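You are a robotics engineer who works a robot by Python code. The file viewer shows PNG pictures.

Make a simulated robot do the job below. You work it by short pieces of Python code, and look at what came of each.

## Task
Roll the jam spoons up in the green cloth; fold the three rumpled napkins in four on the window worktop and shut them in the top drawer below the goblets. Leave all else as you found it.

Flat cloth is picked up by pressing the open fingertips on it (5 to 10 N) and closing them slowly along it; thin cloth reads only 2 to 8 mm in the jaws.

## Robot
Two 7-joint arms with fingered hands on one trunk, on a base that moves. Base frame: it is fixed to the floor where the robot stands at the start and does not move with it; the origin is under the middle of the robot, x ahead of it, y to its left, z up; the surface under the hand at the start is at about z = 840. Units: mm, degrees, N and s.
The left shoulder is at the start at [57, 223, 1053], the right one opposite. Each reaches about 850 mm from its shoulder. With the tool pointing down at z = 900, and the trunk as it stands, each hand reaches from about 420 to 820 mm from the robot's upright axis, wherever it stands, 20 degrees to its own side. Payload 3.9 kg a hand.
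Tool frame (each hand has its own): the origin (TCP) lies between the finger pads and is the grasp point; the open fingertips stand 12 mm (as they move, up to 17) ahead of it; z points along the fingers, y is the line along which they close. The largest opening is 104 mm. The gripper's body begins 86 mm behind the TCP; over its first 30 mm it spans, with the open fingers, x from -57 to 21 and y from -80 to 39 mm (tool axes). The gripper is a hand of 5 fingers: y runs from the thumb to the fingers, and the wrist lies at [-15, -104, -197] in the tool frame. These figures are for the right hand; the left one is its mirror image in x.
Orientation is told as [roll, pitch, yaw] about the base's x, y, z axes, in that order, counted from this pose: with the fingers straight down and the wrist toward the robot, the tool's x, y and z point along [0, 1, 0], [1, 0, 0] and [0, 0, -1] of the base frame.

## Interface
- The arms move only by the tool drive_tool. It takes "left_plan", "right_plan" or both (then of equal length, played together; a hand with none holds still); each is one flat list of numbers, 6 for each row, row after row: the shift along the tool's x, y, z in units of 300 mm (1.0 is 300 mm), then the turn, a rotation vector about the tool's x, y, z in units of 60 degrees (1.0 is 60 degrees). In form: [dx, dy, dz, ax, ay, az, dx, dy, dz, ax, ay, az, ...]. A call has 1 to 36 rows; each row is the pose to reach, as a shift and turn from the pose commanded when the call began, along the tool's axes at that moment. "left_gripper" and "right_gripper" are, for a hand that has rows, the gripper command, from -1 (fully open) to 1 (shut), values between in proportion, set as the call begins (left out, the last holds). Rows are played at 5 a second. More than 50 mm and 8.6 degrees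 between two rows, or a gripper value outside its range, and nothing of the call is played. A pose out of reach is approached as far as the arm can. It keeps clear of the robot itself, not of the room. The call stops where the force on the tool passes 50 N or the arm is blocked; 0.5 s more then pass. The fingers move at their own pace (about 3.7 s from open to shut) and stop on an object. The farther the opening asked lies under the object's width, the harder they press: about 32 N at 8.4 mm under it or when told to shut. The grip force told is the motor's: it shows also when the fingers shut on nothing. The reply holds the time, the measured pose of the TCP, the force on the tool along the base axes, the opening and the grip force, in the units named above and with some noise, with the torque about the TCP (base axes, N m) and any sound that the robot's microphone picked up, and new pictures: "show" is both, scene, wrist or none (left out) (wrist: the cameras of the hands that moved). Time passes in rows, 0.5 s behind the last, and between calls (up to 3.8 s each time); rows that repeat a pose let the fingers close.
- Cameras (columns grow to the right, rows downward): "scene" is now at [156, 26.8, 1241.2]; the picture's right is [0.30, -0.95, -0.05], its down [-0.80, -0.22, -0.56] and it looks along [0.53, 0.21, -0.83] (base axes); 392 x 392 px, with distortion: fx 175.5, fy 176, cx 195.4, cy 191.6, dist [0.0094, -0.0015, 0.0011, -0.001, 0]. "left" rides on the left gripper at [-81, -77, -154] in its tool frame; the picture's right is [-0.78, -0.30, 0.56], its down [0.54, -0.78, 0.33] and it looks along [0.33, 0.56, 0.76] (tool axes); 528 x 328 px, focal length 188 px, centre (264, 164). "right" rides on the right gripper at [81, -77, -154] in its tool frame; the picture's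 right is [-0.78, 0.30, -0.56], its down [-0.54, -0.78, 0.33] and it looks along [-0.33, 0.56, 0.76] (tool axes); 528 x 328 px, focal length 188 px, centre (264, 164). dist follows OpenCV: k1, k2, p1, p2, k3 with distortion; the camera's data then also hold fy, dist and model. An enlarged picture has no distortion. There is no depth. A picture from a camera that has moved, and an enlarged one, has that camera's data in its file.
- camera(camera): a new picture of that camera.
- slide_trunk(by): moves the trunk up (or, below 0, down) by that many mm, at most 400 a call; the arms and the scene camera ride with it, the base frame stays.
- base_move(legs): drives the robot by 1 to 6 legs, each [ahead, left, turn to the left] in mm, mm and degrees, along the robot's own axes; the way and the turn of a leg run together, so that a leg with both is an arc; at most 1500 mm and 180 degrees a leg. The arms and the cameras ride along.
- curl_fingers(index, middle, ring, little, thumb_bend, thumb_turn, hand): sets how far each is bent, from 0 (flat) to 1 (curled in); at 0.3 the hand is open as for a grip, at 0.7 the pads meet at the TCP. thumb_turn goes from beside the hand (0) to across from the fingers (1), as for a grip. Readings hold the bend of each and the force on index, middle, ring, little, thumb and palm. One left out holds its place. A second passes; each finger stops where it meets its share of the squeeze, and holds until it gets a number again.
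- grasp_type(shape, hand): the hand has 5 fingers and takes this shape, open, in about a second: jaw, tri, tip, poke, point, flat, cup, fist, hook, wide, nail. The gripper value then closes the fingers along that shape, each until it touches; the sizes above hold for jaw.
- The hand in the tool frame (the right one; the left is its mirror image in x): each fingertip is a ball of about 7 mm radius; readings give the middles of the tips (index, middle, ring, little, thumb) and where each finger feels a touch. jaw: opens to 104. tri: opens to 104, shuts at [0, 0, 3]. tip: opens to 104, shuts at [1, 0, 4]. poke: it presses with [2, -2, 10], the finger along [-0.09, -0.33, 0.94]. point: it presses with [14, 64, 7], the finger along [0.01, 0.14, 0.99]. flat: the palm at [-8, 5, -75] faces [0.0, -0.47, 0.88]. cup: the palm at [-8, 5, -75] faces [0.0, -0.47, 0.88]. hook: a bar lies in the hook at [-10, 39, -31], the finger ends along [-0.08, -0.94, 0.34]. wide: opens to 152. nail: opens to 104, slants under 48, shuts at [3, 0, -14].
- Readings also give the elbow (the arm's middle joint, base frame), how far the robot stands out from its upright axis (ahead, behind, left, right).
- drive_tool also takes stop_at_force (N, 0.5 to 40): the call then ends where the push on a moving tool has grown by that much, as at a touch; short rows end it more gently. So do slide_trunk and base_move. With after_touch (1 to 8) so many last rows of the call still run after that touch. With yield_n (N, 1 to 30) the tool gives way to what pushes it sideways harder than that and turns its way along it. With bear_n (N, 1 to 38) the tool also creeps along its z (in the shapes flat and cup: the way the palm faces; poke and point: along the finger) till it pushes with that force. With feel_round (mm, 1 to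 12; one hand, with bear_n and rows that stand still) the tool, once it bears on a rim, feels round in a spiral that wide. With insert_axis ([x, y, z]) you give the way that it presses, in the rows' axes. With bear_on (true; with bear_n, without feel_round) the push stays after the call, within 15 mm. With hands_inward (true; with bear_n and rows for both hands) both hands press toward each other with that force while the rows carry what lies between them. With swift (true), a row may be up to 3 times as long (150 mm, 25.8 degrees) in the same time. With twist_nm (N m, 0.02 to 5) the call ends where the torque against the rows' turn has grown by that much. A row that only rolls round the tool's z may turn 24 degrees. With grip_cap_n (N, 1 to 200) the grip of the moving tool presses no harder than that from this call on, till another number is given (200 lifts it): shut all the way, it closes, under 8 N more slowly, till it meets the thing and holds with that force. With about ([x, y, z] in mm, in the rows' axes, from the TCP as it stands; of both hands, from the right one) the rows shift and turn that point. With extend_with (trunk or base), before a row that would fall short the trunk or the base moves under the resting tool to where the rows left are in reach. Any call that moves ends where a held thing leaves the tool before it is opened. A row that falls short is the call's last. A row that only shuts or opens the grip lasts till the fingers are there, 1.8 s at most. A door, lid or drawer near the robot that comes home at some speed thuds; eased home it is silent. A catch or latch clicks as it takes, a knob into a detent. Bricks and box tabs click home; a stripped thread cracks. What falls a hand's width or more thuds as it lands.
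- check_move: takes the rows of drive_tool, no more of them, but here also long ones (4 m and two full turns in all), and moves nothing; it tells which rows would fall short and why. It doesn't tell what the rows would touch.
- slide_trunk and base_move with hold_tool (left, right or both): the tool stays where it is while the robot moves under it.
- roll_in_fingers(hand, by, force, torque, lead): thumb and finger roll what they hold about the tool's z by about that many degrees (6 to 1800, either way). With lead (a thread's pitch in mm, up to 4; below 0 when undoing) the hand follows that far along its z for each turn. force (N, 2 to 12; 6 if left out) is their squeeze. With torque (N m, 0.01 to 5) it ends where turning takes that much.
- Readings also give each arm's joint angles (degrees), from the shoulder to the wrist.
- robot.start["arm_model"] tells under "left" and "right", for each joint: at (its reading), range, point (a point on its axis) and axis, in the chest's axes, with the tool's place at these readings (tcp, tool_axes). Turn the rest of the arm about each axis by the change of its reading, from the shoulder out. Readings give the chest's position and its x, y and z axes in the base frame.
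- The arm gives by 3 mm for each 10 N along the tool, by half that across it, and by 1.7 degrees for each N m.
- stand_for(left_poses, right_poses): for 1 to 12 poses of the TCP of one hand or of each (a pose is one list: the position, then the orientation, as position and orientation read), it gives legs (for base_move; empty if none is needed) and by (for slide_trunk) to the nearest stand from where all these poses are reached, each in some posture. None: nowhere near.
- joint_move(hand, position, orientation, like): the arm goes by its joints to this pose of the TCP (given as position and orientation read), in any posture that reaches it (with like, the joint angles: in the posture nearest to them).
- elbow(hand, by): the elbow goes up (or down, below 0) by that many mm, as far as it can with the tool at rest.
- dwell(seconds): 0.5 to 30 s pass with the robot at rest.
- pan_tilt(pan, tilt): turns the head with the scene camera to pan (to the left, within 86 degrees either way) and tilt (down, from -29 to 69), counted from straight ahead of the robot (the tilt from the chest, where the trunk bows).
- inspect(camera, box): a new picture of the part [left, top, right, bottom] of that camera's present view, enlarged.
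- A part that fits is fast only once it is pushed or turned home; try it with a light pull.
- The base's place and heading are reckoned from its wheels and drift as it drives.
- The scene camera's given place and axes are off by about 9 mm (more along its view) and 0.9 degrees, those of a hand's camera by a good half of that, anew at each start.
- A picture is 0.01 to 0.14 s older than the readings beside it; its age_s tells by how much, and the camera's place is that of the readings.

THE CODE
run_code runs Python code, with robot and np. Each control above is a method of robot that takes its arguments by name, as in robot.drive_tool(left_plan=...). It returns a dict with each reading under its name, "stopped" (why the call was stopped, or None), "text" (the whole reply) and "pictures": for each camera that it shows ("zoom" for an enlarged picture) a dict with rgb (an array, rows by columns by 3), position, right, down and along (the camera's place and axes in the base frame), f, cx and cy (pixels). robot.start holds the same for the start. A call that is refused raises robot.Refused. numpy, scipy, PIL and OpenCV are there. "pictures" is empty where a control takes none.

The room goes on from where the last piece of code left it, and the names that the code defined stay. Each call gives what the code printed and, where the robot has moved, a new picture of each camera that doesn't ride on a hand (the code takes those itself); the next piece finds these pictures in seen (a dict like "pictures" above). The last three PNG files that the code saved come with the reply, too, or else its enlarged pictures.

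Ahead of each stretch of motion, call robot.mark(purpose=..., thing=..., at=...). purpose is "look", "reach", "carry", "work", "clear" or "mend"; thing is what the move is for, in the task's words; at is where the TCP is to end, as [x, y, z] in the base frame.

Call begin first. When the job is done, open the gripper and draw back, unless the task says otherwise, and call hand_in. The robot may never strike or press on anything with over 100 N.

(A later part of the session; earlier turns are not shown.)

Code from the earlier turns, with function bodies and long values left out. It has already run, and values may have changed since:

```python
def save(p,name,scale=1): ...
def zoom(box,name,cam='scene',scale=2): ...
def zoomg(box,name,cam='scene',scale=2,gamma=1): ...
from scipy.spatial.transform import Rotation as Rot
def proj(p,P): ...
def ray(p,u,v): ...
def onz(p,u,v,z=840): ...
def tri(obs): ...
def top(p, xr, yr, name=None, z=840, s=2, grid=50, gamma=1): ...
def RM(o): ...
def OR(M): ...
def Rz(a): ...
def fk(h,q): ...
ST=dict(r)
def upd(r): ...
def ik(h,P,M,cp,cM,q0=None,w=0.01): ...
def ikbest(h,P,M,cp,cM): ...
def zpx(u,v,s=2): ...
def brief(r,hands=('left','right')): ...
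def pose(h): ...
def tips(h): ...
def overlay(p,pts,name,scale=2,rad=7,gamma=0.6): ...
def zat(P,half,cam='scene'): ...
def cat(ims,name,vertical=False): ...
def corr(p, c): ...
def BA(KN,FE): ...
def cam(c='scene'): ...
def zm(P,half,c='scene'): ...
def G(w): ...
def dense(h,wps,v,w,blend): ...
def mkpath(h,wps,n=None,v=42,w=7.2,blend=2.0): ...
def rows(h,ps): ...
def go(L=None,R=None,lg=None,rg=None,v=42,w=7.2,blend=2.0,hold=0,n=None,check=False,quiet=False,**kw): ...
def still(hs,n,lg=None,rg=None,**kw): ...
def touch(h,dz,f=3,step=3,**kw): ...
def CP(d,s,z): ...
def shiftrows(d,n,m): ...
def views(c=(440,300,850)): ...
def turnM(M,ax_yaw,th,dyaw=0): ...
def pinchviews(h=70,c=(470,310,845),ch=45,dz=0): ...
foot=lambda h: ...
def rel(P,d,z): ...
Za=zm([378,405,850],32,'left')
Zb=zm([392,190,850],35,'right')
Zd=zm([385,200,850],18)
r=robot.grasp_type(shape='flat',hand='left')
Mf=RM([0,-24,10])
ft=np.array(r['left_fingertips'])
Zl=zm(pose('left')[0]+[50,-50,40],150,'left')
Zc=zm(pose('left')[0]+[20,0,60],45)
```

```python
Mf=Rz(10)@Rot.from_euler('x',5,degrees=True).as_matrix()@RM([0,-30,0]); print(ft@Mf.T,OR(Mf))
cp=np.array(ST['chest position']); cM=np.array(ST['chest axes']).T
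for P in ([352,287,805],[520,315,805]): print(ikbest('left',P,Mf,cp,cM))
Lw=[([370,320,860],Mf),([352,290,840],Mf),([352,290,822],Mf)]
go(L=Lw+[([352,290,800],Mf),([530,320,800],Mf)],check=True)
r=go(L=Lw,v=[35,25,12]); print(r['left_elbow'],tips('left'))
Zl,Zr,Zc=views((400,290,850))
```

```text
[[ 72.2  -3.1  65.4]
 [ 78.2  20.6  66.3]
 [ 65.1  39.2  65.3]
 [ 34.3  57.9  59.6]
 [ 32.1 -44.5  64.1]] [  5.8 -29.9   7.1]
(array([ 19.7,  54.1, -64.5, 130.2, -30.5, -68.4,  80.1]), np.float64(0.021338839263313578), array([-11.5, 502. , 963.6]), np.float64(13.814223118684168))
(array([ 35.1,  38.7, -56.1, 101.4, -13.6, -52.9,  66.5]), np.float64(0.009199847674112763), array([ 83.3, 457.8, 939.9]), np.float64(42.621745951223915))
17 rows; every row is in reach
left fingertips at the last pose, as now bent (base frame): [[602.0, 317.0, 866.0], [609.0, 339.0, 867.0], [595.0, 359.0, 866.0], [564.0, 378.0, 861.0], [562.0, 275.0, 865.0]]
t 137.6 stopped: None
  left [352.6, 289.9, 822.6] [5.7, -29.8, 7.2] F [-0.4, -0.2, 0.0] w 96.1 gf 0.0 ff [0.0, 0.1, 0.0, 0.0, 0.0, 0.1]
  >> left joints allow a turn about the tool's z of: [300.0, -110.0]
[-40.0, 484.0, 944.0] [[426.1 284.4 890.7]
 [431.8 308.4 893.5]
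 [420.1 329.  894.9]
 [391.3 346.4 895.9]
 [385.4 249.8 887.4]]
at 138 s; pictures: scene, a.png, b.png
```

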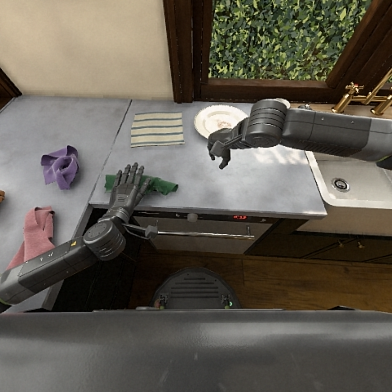

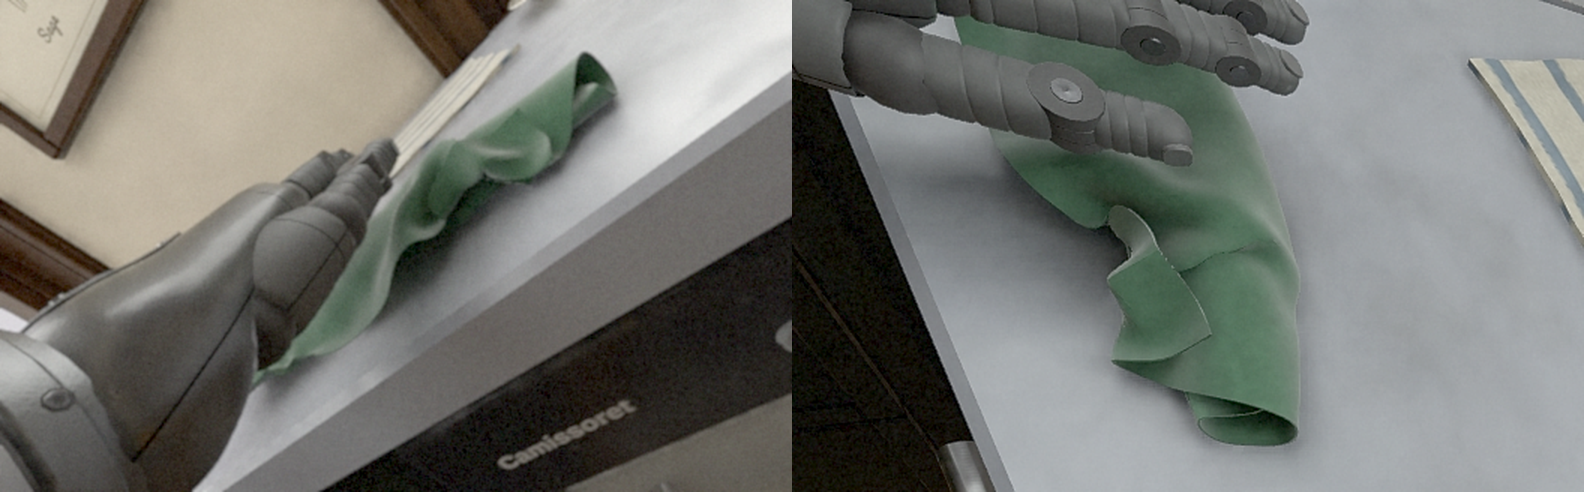

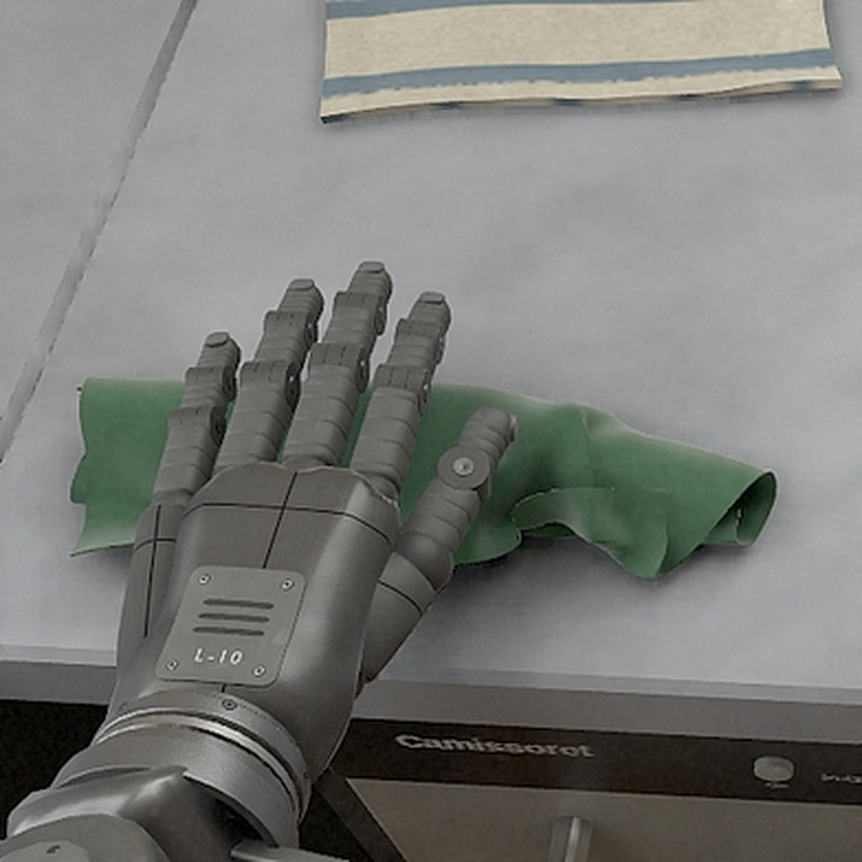

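```python
r=robot.elbow(hand='left',by=70); brief(r,['left']); print(r['left_elbow'],r['left_fingertips'])
Mf=RM([0,-28,10]); print(np.array(r['left_fingertips'])@Mf.T)
r=go(L=[([350,290,812],Mf),([350,290,785],Mf)],v=[6,3.5],blend=1,stop_at_force=2); print(r['left_elbow'],tips('left'))
Zl,Zr,Zc=views((400,290,850))
```

```text
t 139.2 stopped: None
  left [352.1, 290.3, 822.2] [5.6, -29.9, 7.2] F [-0.4, -0.4, 0.0] w 96.1 gf 0.1 ff [0.0, 0.0, 0.1, 0.0, 0.0, 0.1]
[37.0, 527.0, 1016.0] [[-12.3, 96.5, -24.5], [10.5, 105.4, -20.4], [32.9, 98.3, -23.9], [55.0, 75.9, -35.7], [-39.5, 56.1, -46.7]]
[[ 74.7   0.7  66.9]
 [ 80.4  24.8  67.5]
 [ 68.7  45.5  67.3]
 [ 39.9  62.9  67.2]
 [ 34.  -34.1  67.6]]
t 141.6 stopped: stopped in row 9 (left hand): the force on the tool changed by as much as was asked; the commanded pose now lies on the row's line, as far along as the tool got
  left [350.3, 289.8, 796.9] [-0.2, -28.3, 10.1] F [-0.3, 0.0, 0.9] w 96.1 gf 0.1 ff [0.1, 0.0, 0.0, 0.0, 0.0, 0.1]
  >> left joints allow a turn about the tool's z of: [90.0, -110.0]
  >> stopped in row 9 (left hand): the force on the tool changed by as much as was asked; the commanded pose now lies on the row's line, as far along as the tool got
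[28.0, 527.0, 1013.0] [[424.6 290.6 864.3]
 [430.3 314.8 864.8]
 [418.6 335.5 864.4]
 [389.1 353.  864.3]
 [384.2 254.1 864.9]]
at 142 s; pictures: scene, a.png, b.png
```

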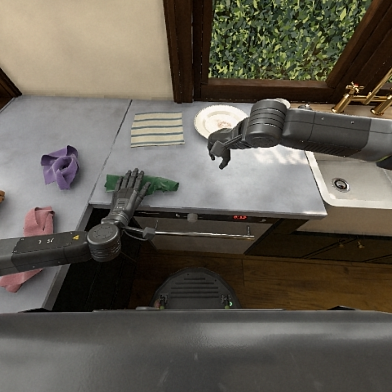

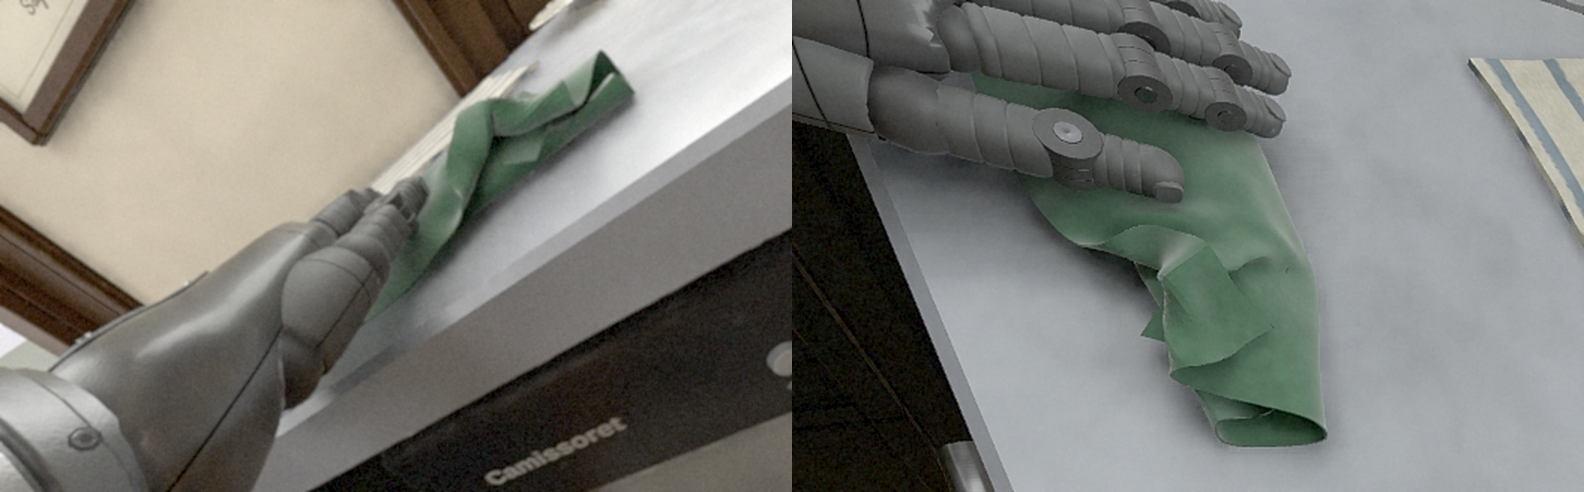

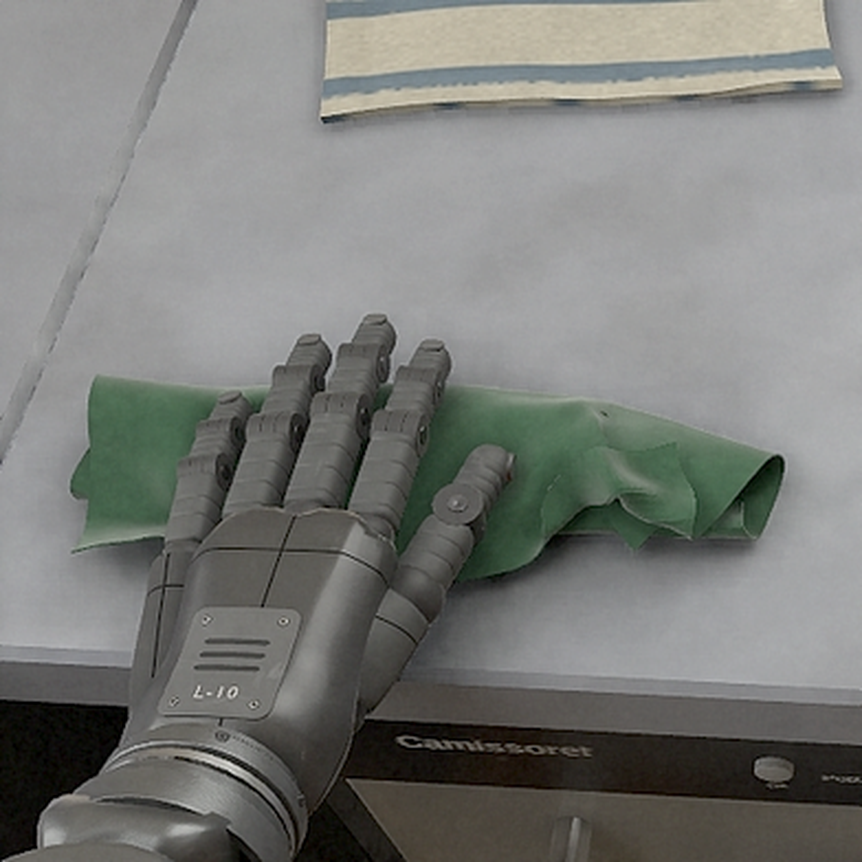

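```python
robot.mark(purpose='work',thing='roll the spoons up in the green cloth',at=[520,320,797])
d10=Rz(10)@[1,0,0]
P=pose('left')[0]
r=go(L=[(P+45*d10,None)],v=5,blend=1,bear_n=2.5); print(r['left_elbow'])
Zl,Zr,Zc=views((420,290,850))
```

```text
t 144.3 stopped: None
  left [395.2, 297.7, 796.4] [-0.4, -28.4, 10.1] F [-1.1, -0.7, 4.2] w 96.1 gf 0.1 ff [0.0, 0.0, 0.0, 0.0, 0.0, 0.0]
  >> left joints allow a turn about the tool's z of: [90.0, -110.0]
[47.0, 521.0, 1010.0]
at 144 s; pictures: scene, a.png, b.png
```

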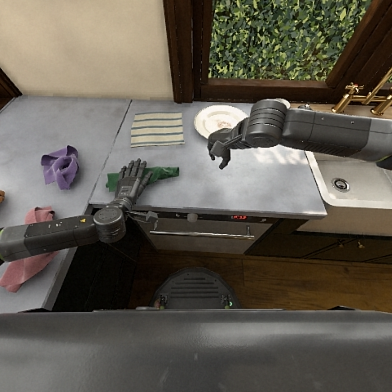

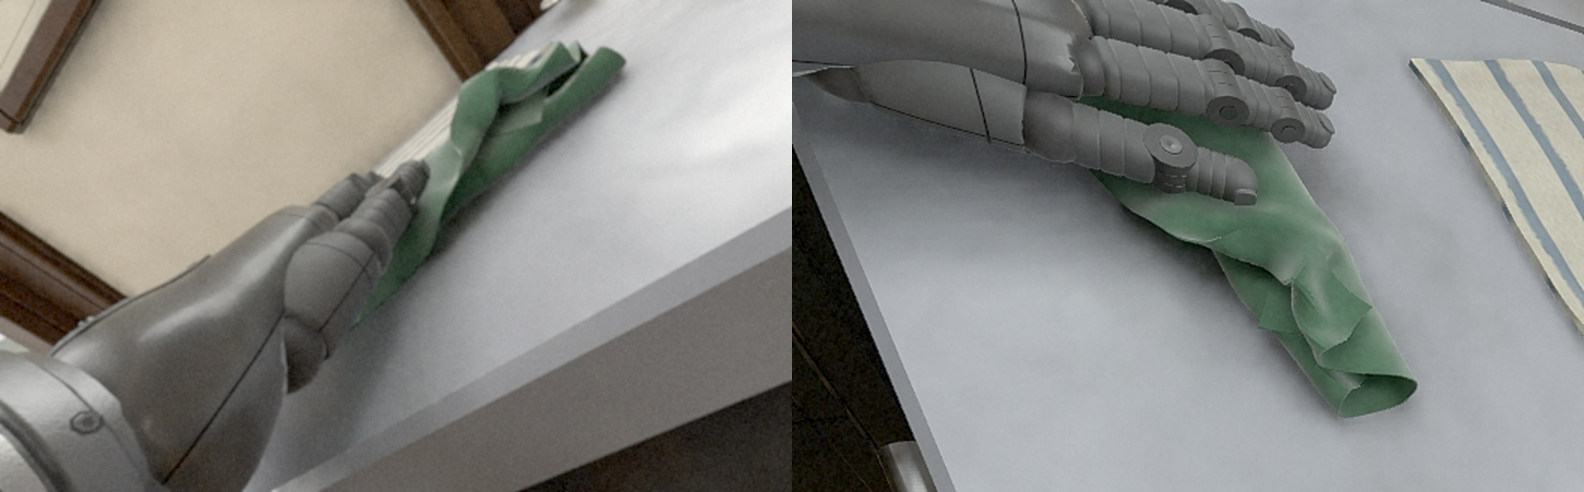

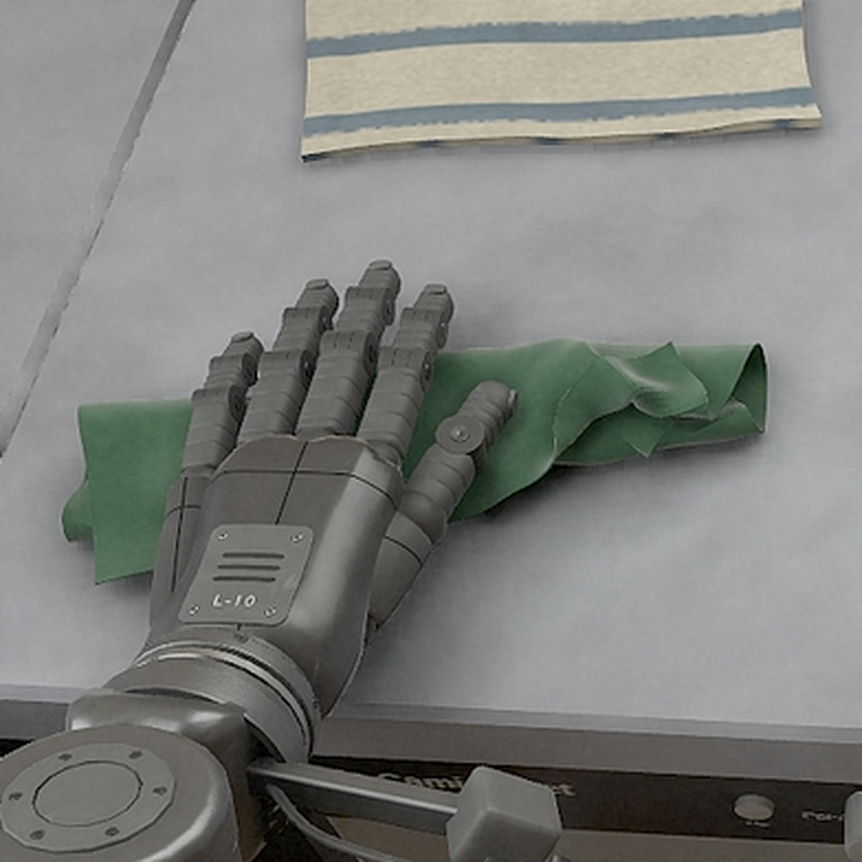

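```python
robot.mark(purpose='clear',thing='roll of spoons in the green cloth',at=[420,450,930])
P=pose('left')[0]
r=go(L=[(P+[0,0,45],None),([430,450,925],[0,0,-20])],v=[18,38])
Zl,Zr,Zc=views((420,290,850)); top(Zc,(300,520),(140,480),'c.png',z=850,s=3,grid=20,gamma=.6)
```

```text
t 147.7 stopped: None
  left [429.6, 449.4, 923.6] [0.1, 0.3, -20.0] F [-0.1, -0.2, 0.3] w 96.1 gf 0.0 ff [0.0, 0.0, 0.1, 0.0, 0.0, 0.1]
  >> left joints allow a turn about the tool's z of: [150.0, -180.0]
at 148 s; pictures: scene, a.png, b.png, c.png
```

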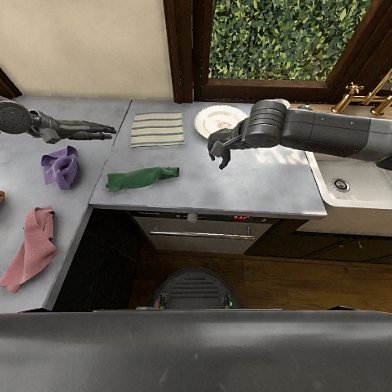

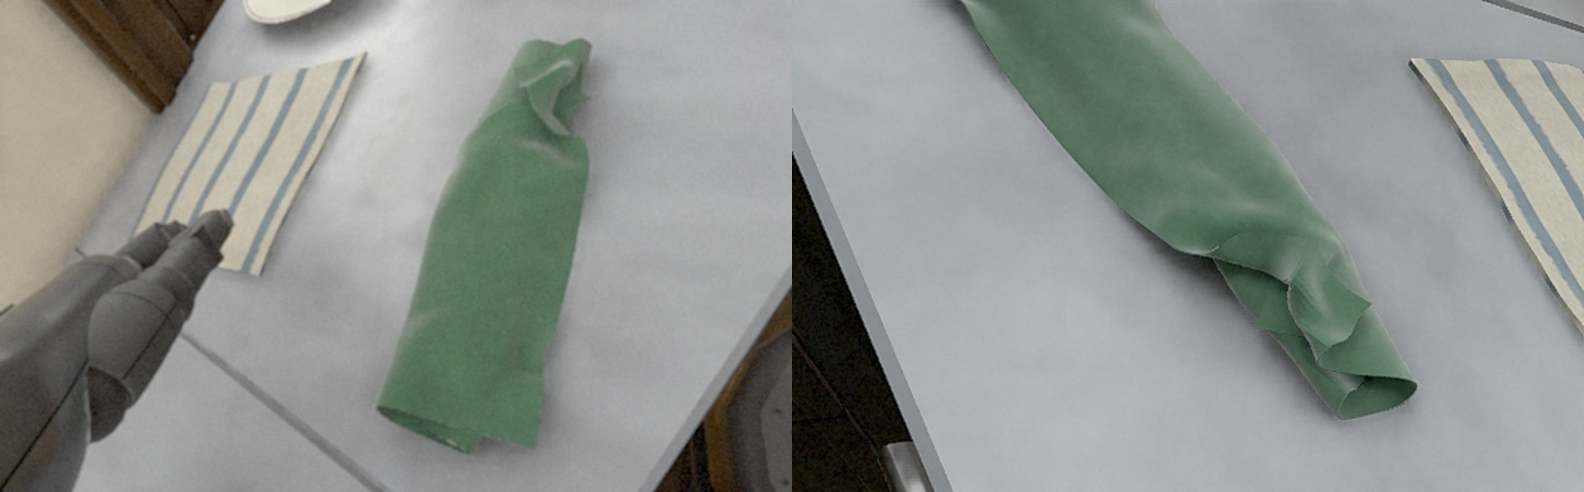

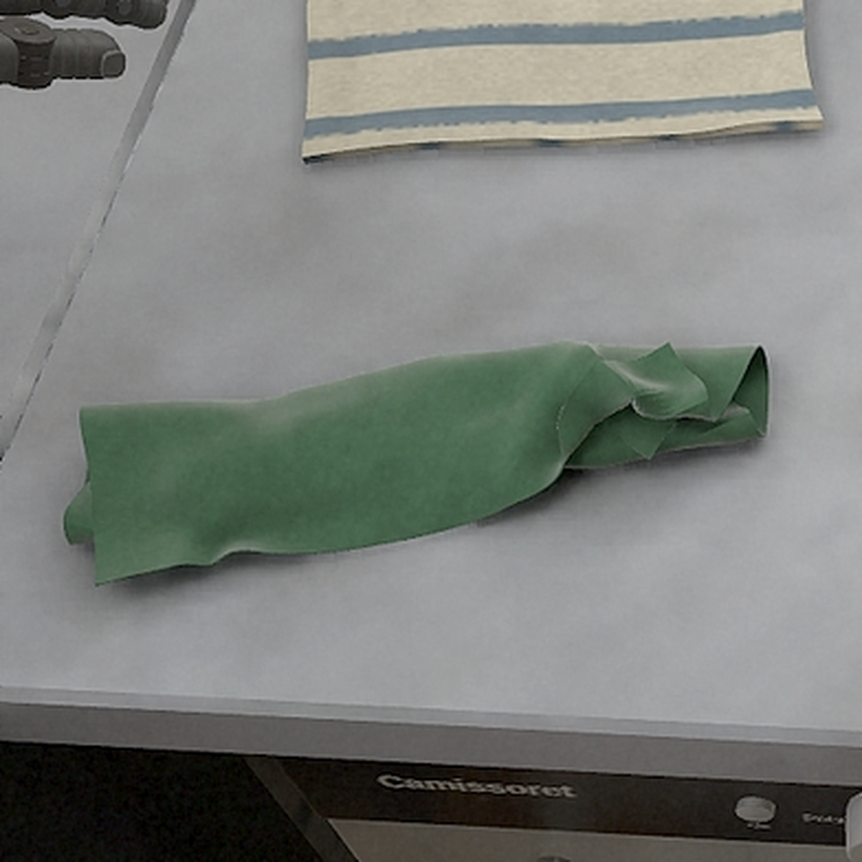

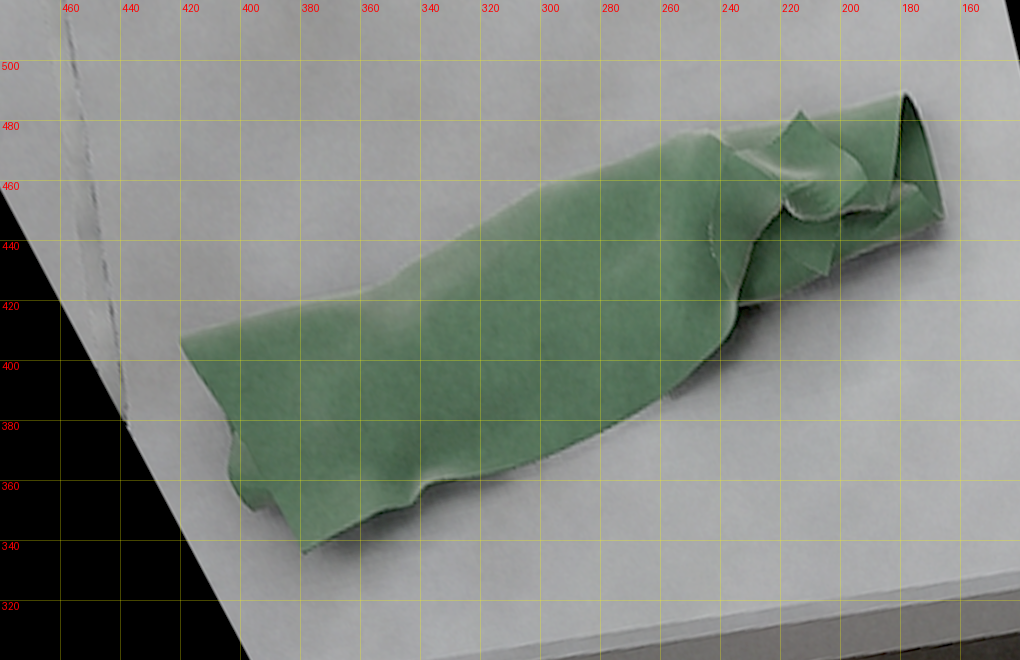

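```python
c=[450,215,858]
Zr=zm(c,36,'right'); Zl=zm(c,32,'left'); Zc=zm(c,16)
overlay(Zr,[],'a.png',2,gamma=.5); overlay(Zl,[],'b.png',2,gamma=.5); overlay(Zc,[],'c.png',2,gamma=.5)
```

```text
at 148 s; pictures: a.png, b.png, c.png
```

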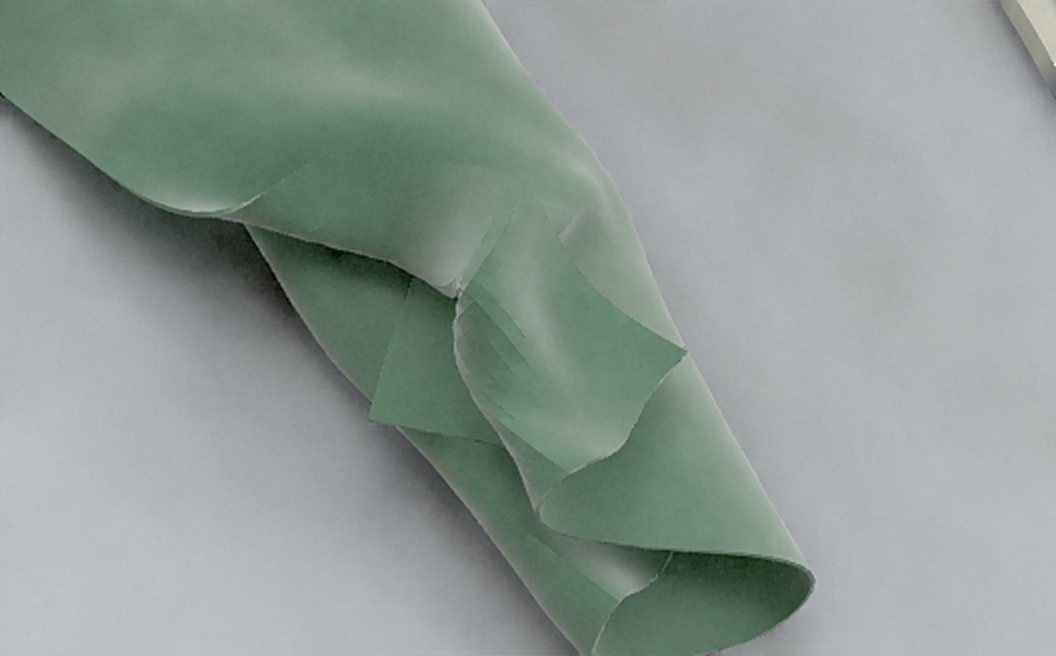

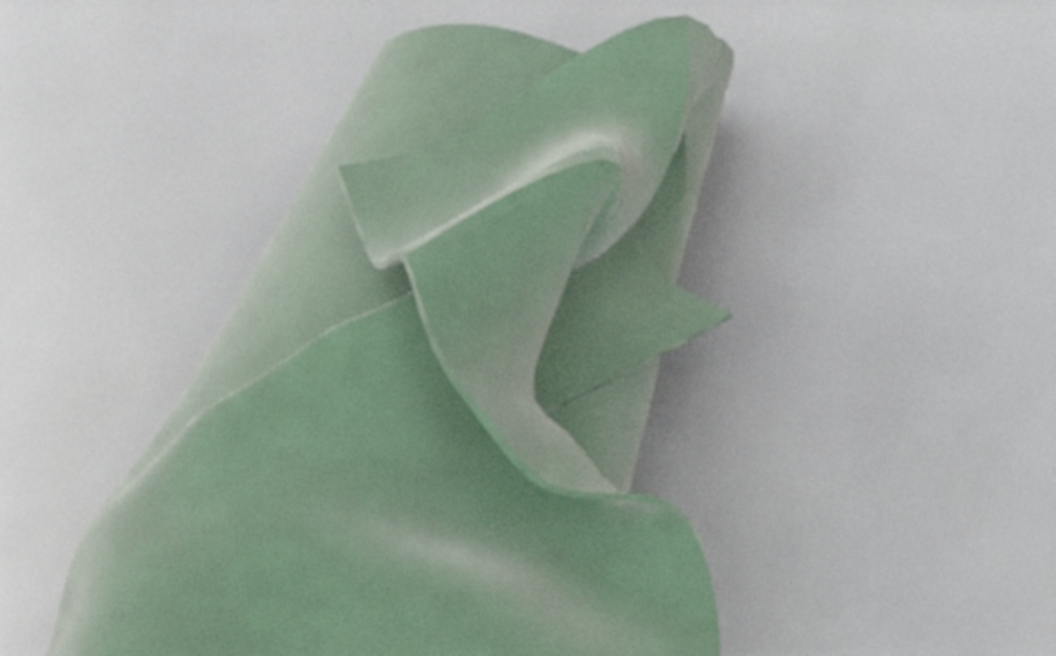

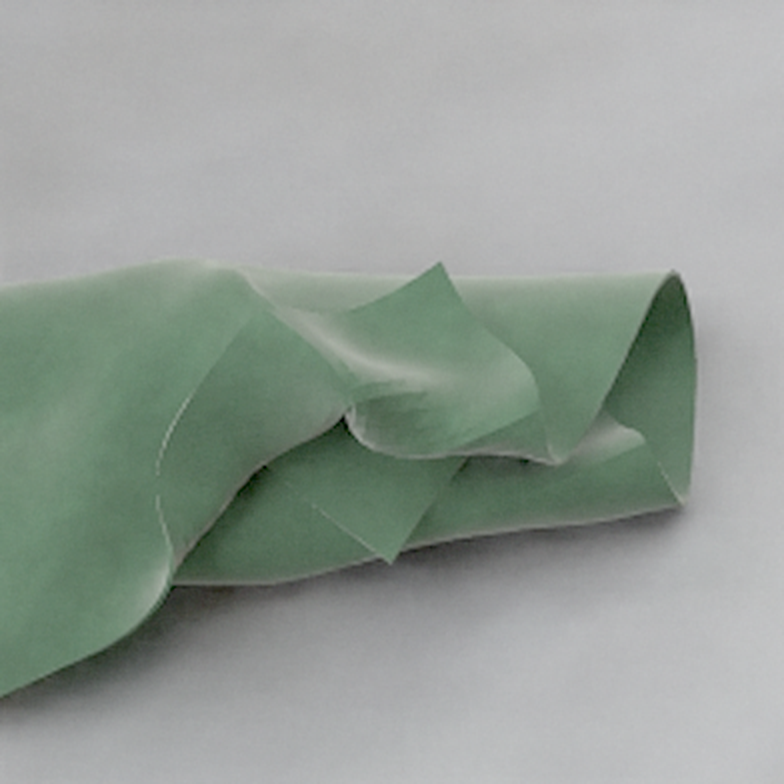

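```python
def epi(p1,u,v,p2,zs,scale=2):
    return [(z,((proj(p2,onz(p1,*zpx(u,v,scale),z))+.5)*scale-.5).round()) for z in zs]
print('corner',tri([(Zr,*zpx(687,351)),(Zl,*zpx(340,166)),(Zc,*zpx(441,263))]))
print('inner corner',tri([(Zr,*zpx(370,419)),(Zl,*zpx(732,316)),(Zc,*zpx(392,563))]))
print('kink',tri([(Zr,*zpx(455,297)),(Zl,*zpx(615,170)),(Zc,*zpx(345,412))]))
print('side fold',tri([(Zr,*zpx(540,515)),(Zl,*zpx(685,20)),(Zc,*zpx(557,462))]))
for uv in[(385,268),(408,258),(430,335),(490,440),(560,492)]:
    print(uv,'scene',epi(Zl,*uv,Zc,(865,872,880,888)),'\n    right',epi(Zl,*uv,Zr,(865,872,880,888)))
Zl2=zm([360,350,848],45,'left'); Zc2=zm([360,350,848],18)
top(Zl2,(320,420),(290,420),'a.png',z=847,s=6,grid=10,gamma=.55); top(Zc2,(320,420),(290,420),'b.png',z=847,s=6,grid=10,gamma=.55); print(Zl2['position'])
```

```text
corner (array([468.7, 206.6, 868.7]), [0.8165226605063823, 0.896846128396908, 0.6073779136552251])
inner corner (array([426.9, 203.8, 851.7]), [0.756789005718993, 0.8385594891230059, 0.6285679665386694])
kink (array([436.1, 209.4, 874.1]), [1.3827347585150203, 1.8753395762726, 0.6017223122524405])
side fold (array([443.9, 182. , 863.6]), [2.4231752906925514, 5.049726905755233, 2.7086488275380507])
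(385, 268) scene [(865, array([362., 323.])), (872, array([306., 309.])), (880, array([240., 292.])), (888, array([172., 275.]))] 
    right [(865, array([600., 312.])), (872, array([570., 243.])), (880, array([533., 158.])), (888, array([494.,  67.]))]
(408, 258) scene [(865, array([370., 333.])), (872, array([314., 318.])), (880, array([247., 302.])), (888, array([179., 285.]))] 
    right [(865, array([592., 321.])), (872, array([562., 251.])), (880, array([526., 166.])), (888, array([486.,  75.]))]
(430, 335) scene [(865, array([293., 370.])), (872, array([238., 355.])), (880, array([173., 337.])), (888, array([106., 319.]))] 
    right [(865, array([515., 263.])), (872, array([484., 192.])), (880, array([447., 106.])), (888, array([408.,  14.]))]
(490, 440) scene [(865, array([189., 434.])), (872, array([136., 418.])), (880, array([ 73., 398.])), (888, array([  8., 378.]))] 
    right [(865, array([389., 186.])), (872, array([359., 113.])), (880, array([322.,  25.])), (888, array([282., -69.]))]
(560, 492) scene [(865, array([138., 485.])), (872, array([ 85., 468.])), (880, array([ 23., 447.])), (888, array([-40., 425.]))] 
    right [(865, array([301., 149.])), (872, array([270.,  75.])), (880, array([233., -15.])), (888, array([ 193., -111.]))]
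[ 322.9  398.5 1077.3]
at 148 s; pictures: a.png, b.png
```

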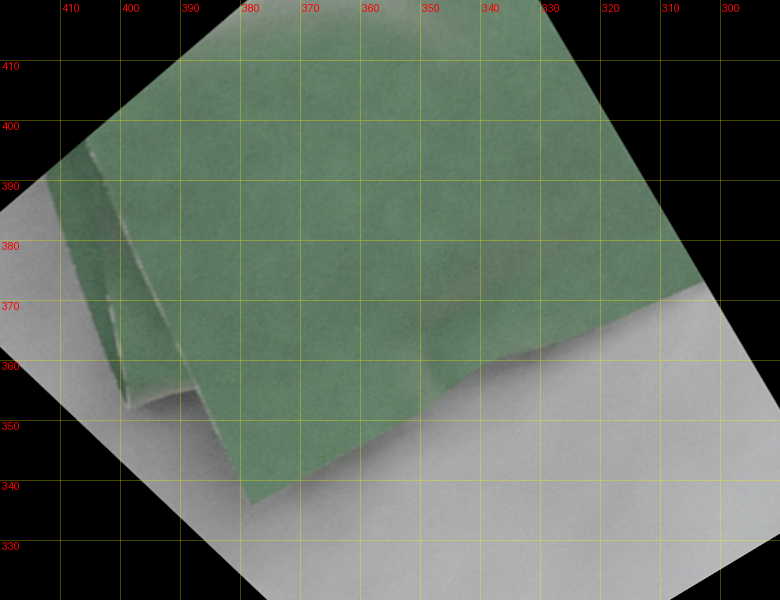

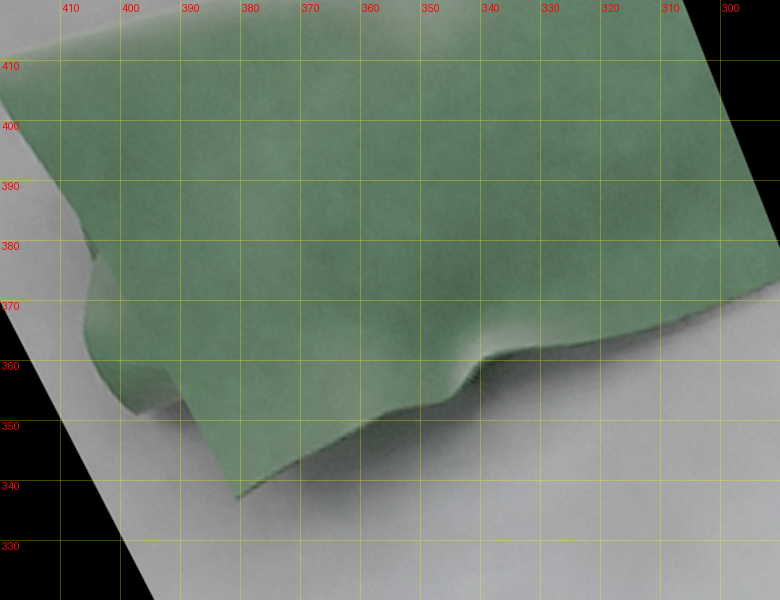

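```python
robot.mark(purpose='mend',thing='green cloth, outer edge',at=[464,207,869])
upd(robot.grasp_type(shape='tip',hand='left'))
Lw=[([365,370,910],[0,0,-55]),([355,357,885],[0,0,-60])]
Rw=[([462,190,915],[0,0,10]),([464,207,892],[0,0,5])]
r=go(L=Lw,R=Rw,v=[22,12],lg=G(28),rg=G(22),hold=3); print(tips('left')[[0,4]],tips('right')[[0,4]])
Zl,Zr,Zc=pinchviews(70,c=(410,290,850),dz=20)
cat([overlay(Zl,foot('left'),None,1.5,rad=3),overlay(Zr,[np.r_[t[:2],866] for t in tips('right')[[0,4]]],None,1.5,rad=7)],'a.png')
```

```text
t 151.8 stopped: None
  left [355.7, 356.4, 885.2] [-0.2, -0.1, -59.9] F [-0.3, 0.0, 0.1] w 28.6 gf 0.1 ff [0.1, 0.0, 0.0, 0.0, 0.1, 0.0]
  right [463.7, 206.5, 892.1] [-0.1, 0.2, 5.3] F [0.1, -0.2, 0.2] w 20.2 gf 0.0 ff [0.0, 0.1, 0.0, 0.0, 0.0, 0.0]
  >> left_mean force: [-0.37, -0.08, 0.18]
  >> right_mean force: [0.16, -0.17, 0.04]
  >> left joints allow a turn about the tool's z of: [150.0, -140.0]
  >> right joints allow a turn about the tool's z of: [70.0, -150.0]
[[365.7 338.  881.8]
 [344.6 375.7 882.5]] [[481.5 208.3 888.3]
 [444.1 204.8 889.7]]
at 152 s; pictures: scene, b.png, a.png
```

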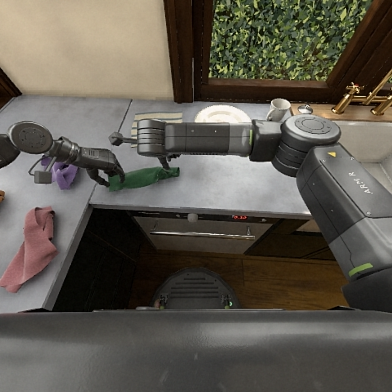

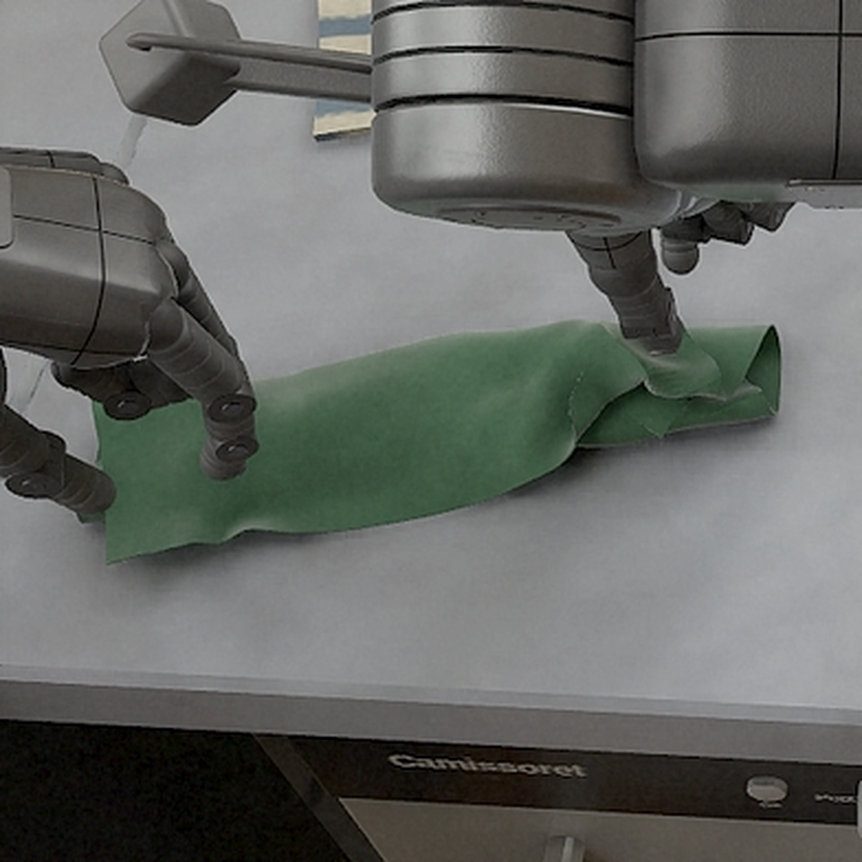

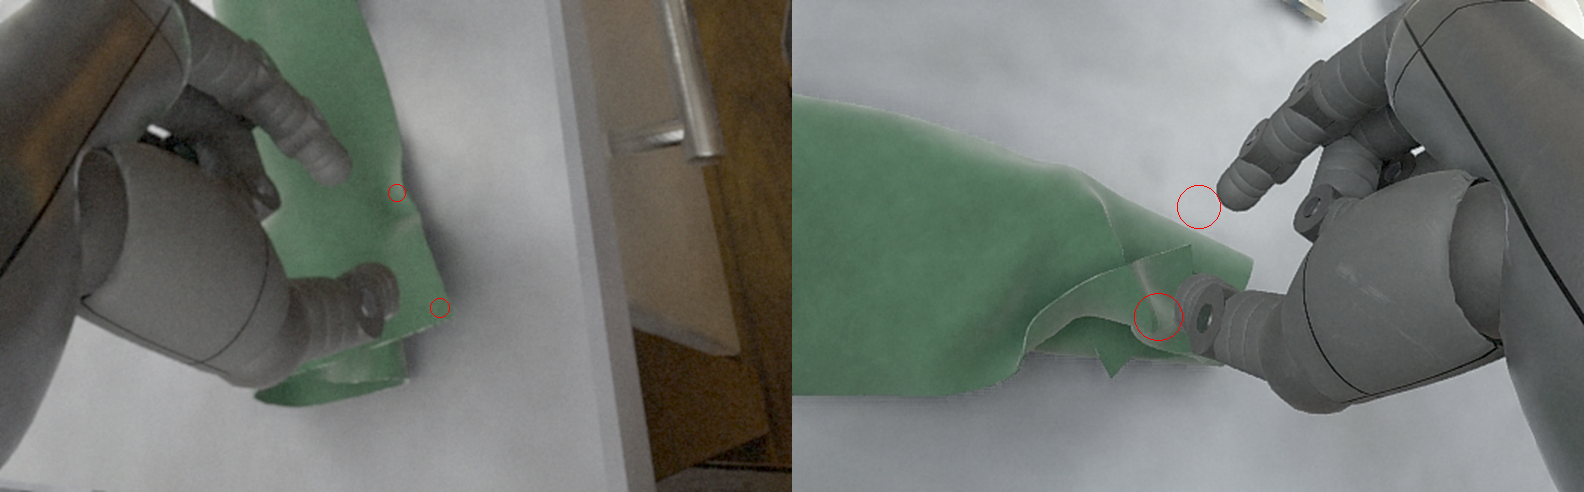

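```python
r=go(L=[([359,358.5,855],None)],R=[([464,207,869.5],None)],v=10,blend=1.5)
r=still(['left'],3,bear_n=5)
r=robot.drive_tool(left_plan=shiftrows([0,6,0],5,8),left_gripper=1,bear_n=5,grip_cap_n=12); brief(r,['left']); print(r['left_fingertips'])
r=still(['right'],4,rg=1,grip_cap_n=12); print(r['right_fingertips'])
Zl,Zr,Zc=pinchviews(60,c=(410,290,850),dz=5)
```

```text
t 153.2 stopped: None
  left [358.3, 358.3, 856.1] [-0.2, -0.2, -59.9] F [-0.8, -0.3, 2.8] w 28.6 gf 0.1 ff [2.3, 0.1, 0.1, 0.0, 0.1, 0.0]
  right [464.0, 207.0, 869.9] [-0.1, 0.2, 5.3] F [0.2, 0.0, 0.4] w 20.2 gf 0.1 ff [0.0, 0.0, 0.1, 0.1, 0.0, 0.0]
  >> left_touch: [[5.8, 20.8, 11.7], -, -, -, -]
  >> left joints allow a turn about the tool's z of: [150.0, -140.0]
  >> right joints allow a turn about the tool's z of: [70.0, -150.0]
t 154.4 stopped: None
  left [358.4, 358.5, 853.1] [-0.2, -0.1, -59.9] F [-0.4, 0.0, 0.2] w 22.4 gf 2.9 ff [0.0, 0.1, 0.0, 0.0, 0.0, 0.0]
  >> left_mean force: [-0.6, -0.38, 2.09]
  >> right_mean force: [0.25, 0.03, 0.23]
  >> left joints allow a turn about the tool's z of: [150.0, -140.0]
t 156.3 stopped: None
  left [362.3, 353.6, 851.4] [-0.1, -0.2, -59.9] F [-1.2, 0.4, 6.8] w 10.5 gf 12.8 ff [0.0, 0.0, 0.0, 0.0, 0.0, 0.0]
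  >> left_mean force: [-1.19, 0.7, 6.38]
  >> right_mean force: [0.27, 0.04, 0.16]
  >> left joints allow a turn about the tool's z of: [150.0, -140.0]
[[-1.4, 7.3, 1.6], [8.2, -2.1, -59.4], [24.8, -4.8, -65.1], [37.0, -3.9, -71.2], [-1.1, -7.9, 1.0]]
t 158.9 stopped: None
  right [464.2, 207.0, 869.9] [-0.1, 0.2, 5.3] F [0.3, 0.0, 0.0] w 0.0 gf 12.3 ff [0.1, 0.0, 0.0, 0.1, 0.1, 0.1]
  >> left_mean force: [-0.49, 0.79, 5.95]
  >> right_mean force: [0.26, 0.08, 0.16]
  >> right joints allow a turn about the tool's z of: [70.0, -150.0]
[[1.6, 2.4, 4.4], [-8.8, -3.2, -57.3], [-23.8, -6.3, -63.8], [-36.3, -6.2, -70.4], [-1.9, -4.8, 3.0]]
at 160 s; pictures: scene, a.png, b.png
```

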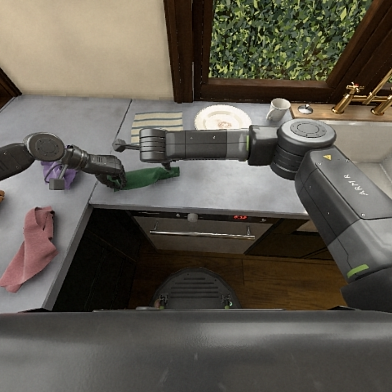

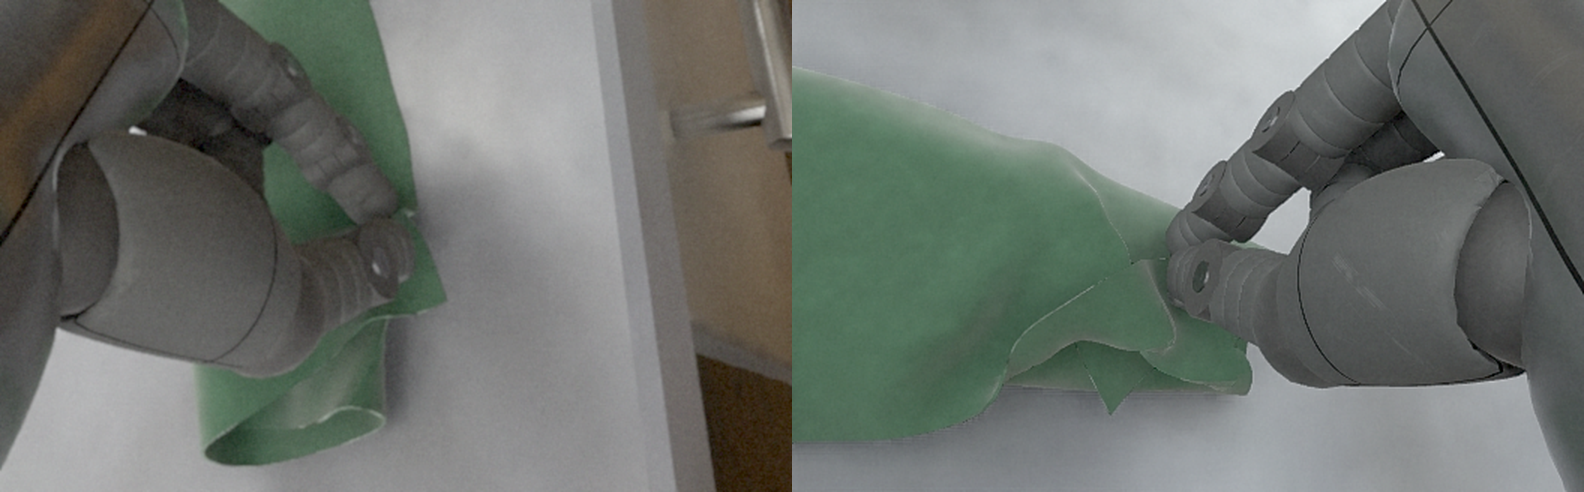

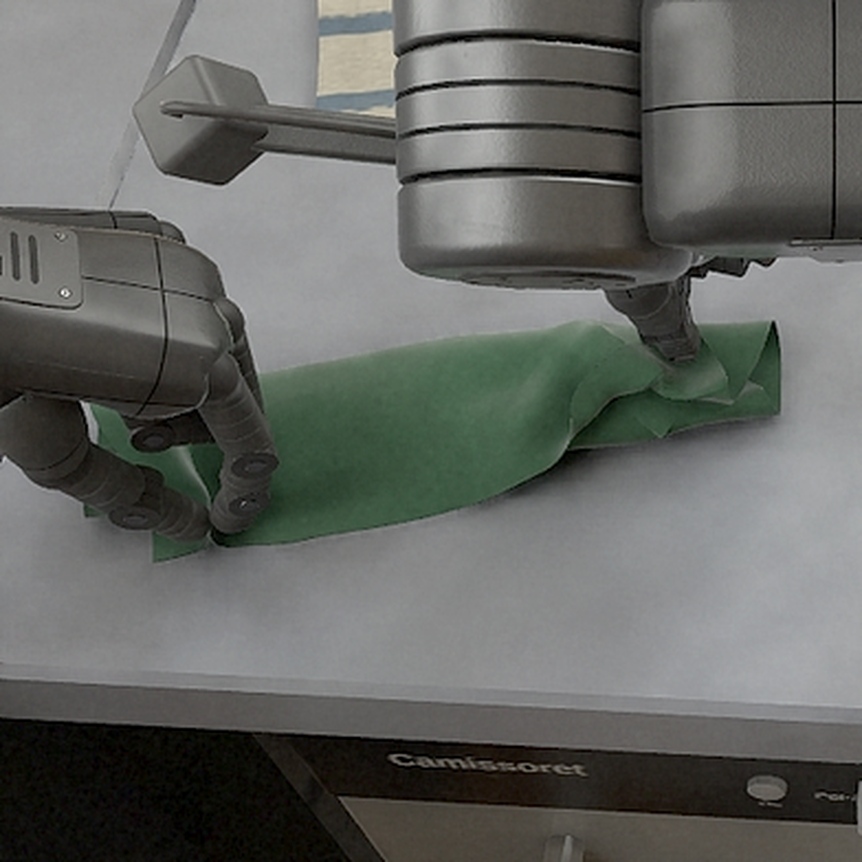

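```python
robot.mark(purpose='work',thing='green cloth, wind it tighter round the spoons',at=[475,195,950])
r=go(L=[([364,355,872],None),([380,364,900],[0,0,-66])],R=[([462,205,885],None),([458,195,908],[0,0,15])],v=10); print(r['left_fingertips'],r['right_fingertips'])
Zl,Zr,Zc=pinchviews(100,c=(410,290,860),dz=25)
```

```text
t 161.6 stopped: None
  left [379.0, 364.2, 897.6] [-0.3, 0.1, -65.9] F [-0.2, -0.2, 0.3] w 7.8 gf 11.6 ff [0.0, 0.0, 0.0, 0.1, 0.0, 0.0]
  right [457.8, 195.6, 907.4] [0.0, -0.1, 14.7] F [0.2, 0.1, -0.2] w 0.0 gf 3.2 ff [0.0, 0.0, 0.1, 0.0, 0.0, 0.0]
  >> left joints allow a turn about the tool's z of: [140.0, -190.0]
  >> right joints allow a turn about the tool's z of: [90.0, -150.0]
[[-3.1, 7.0, 2.5], [8.2, -2.1, -59.4], [24.8, -4.8, -65.1], [37.0, -3.9, -71.2], [-1.7, -7.1, 2.3]] [[2.3, 3.6, 3.6], [-9.0, -4.0, -53.5], [-25.1, -5.8, -60.8], [-36.7, -6.1, -67.3], [-1.5, -7.1, 3.0]]
at 162 s; pictures: scene, a.png, b.png
```

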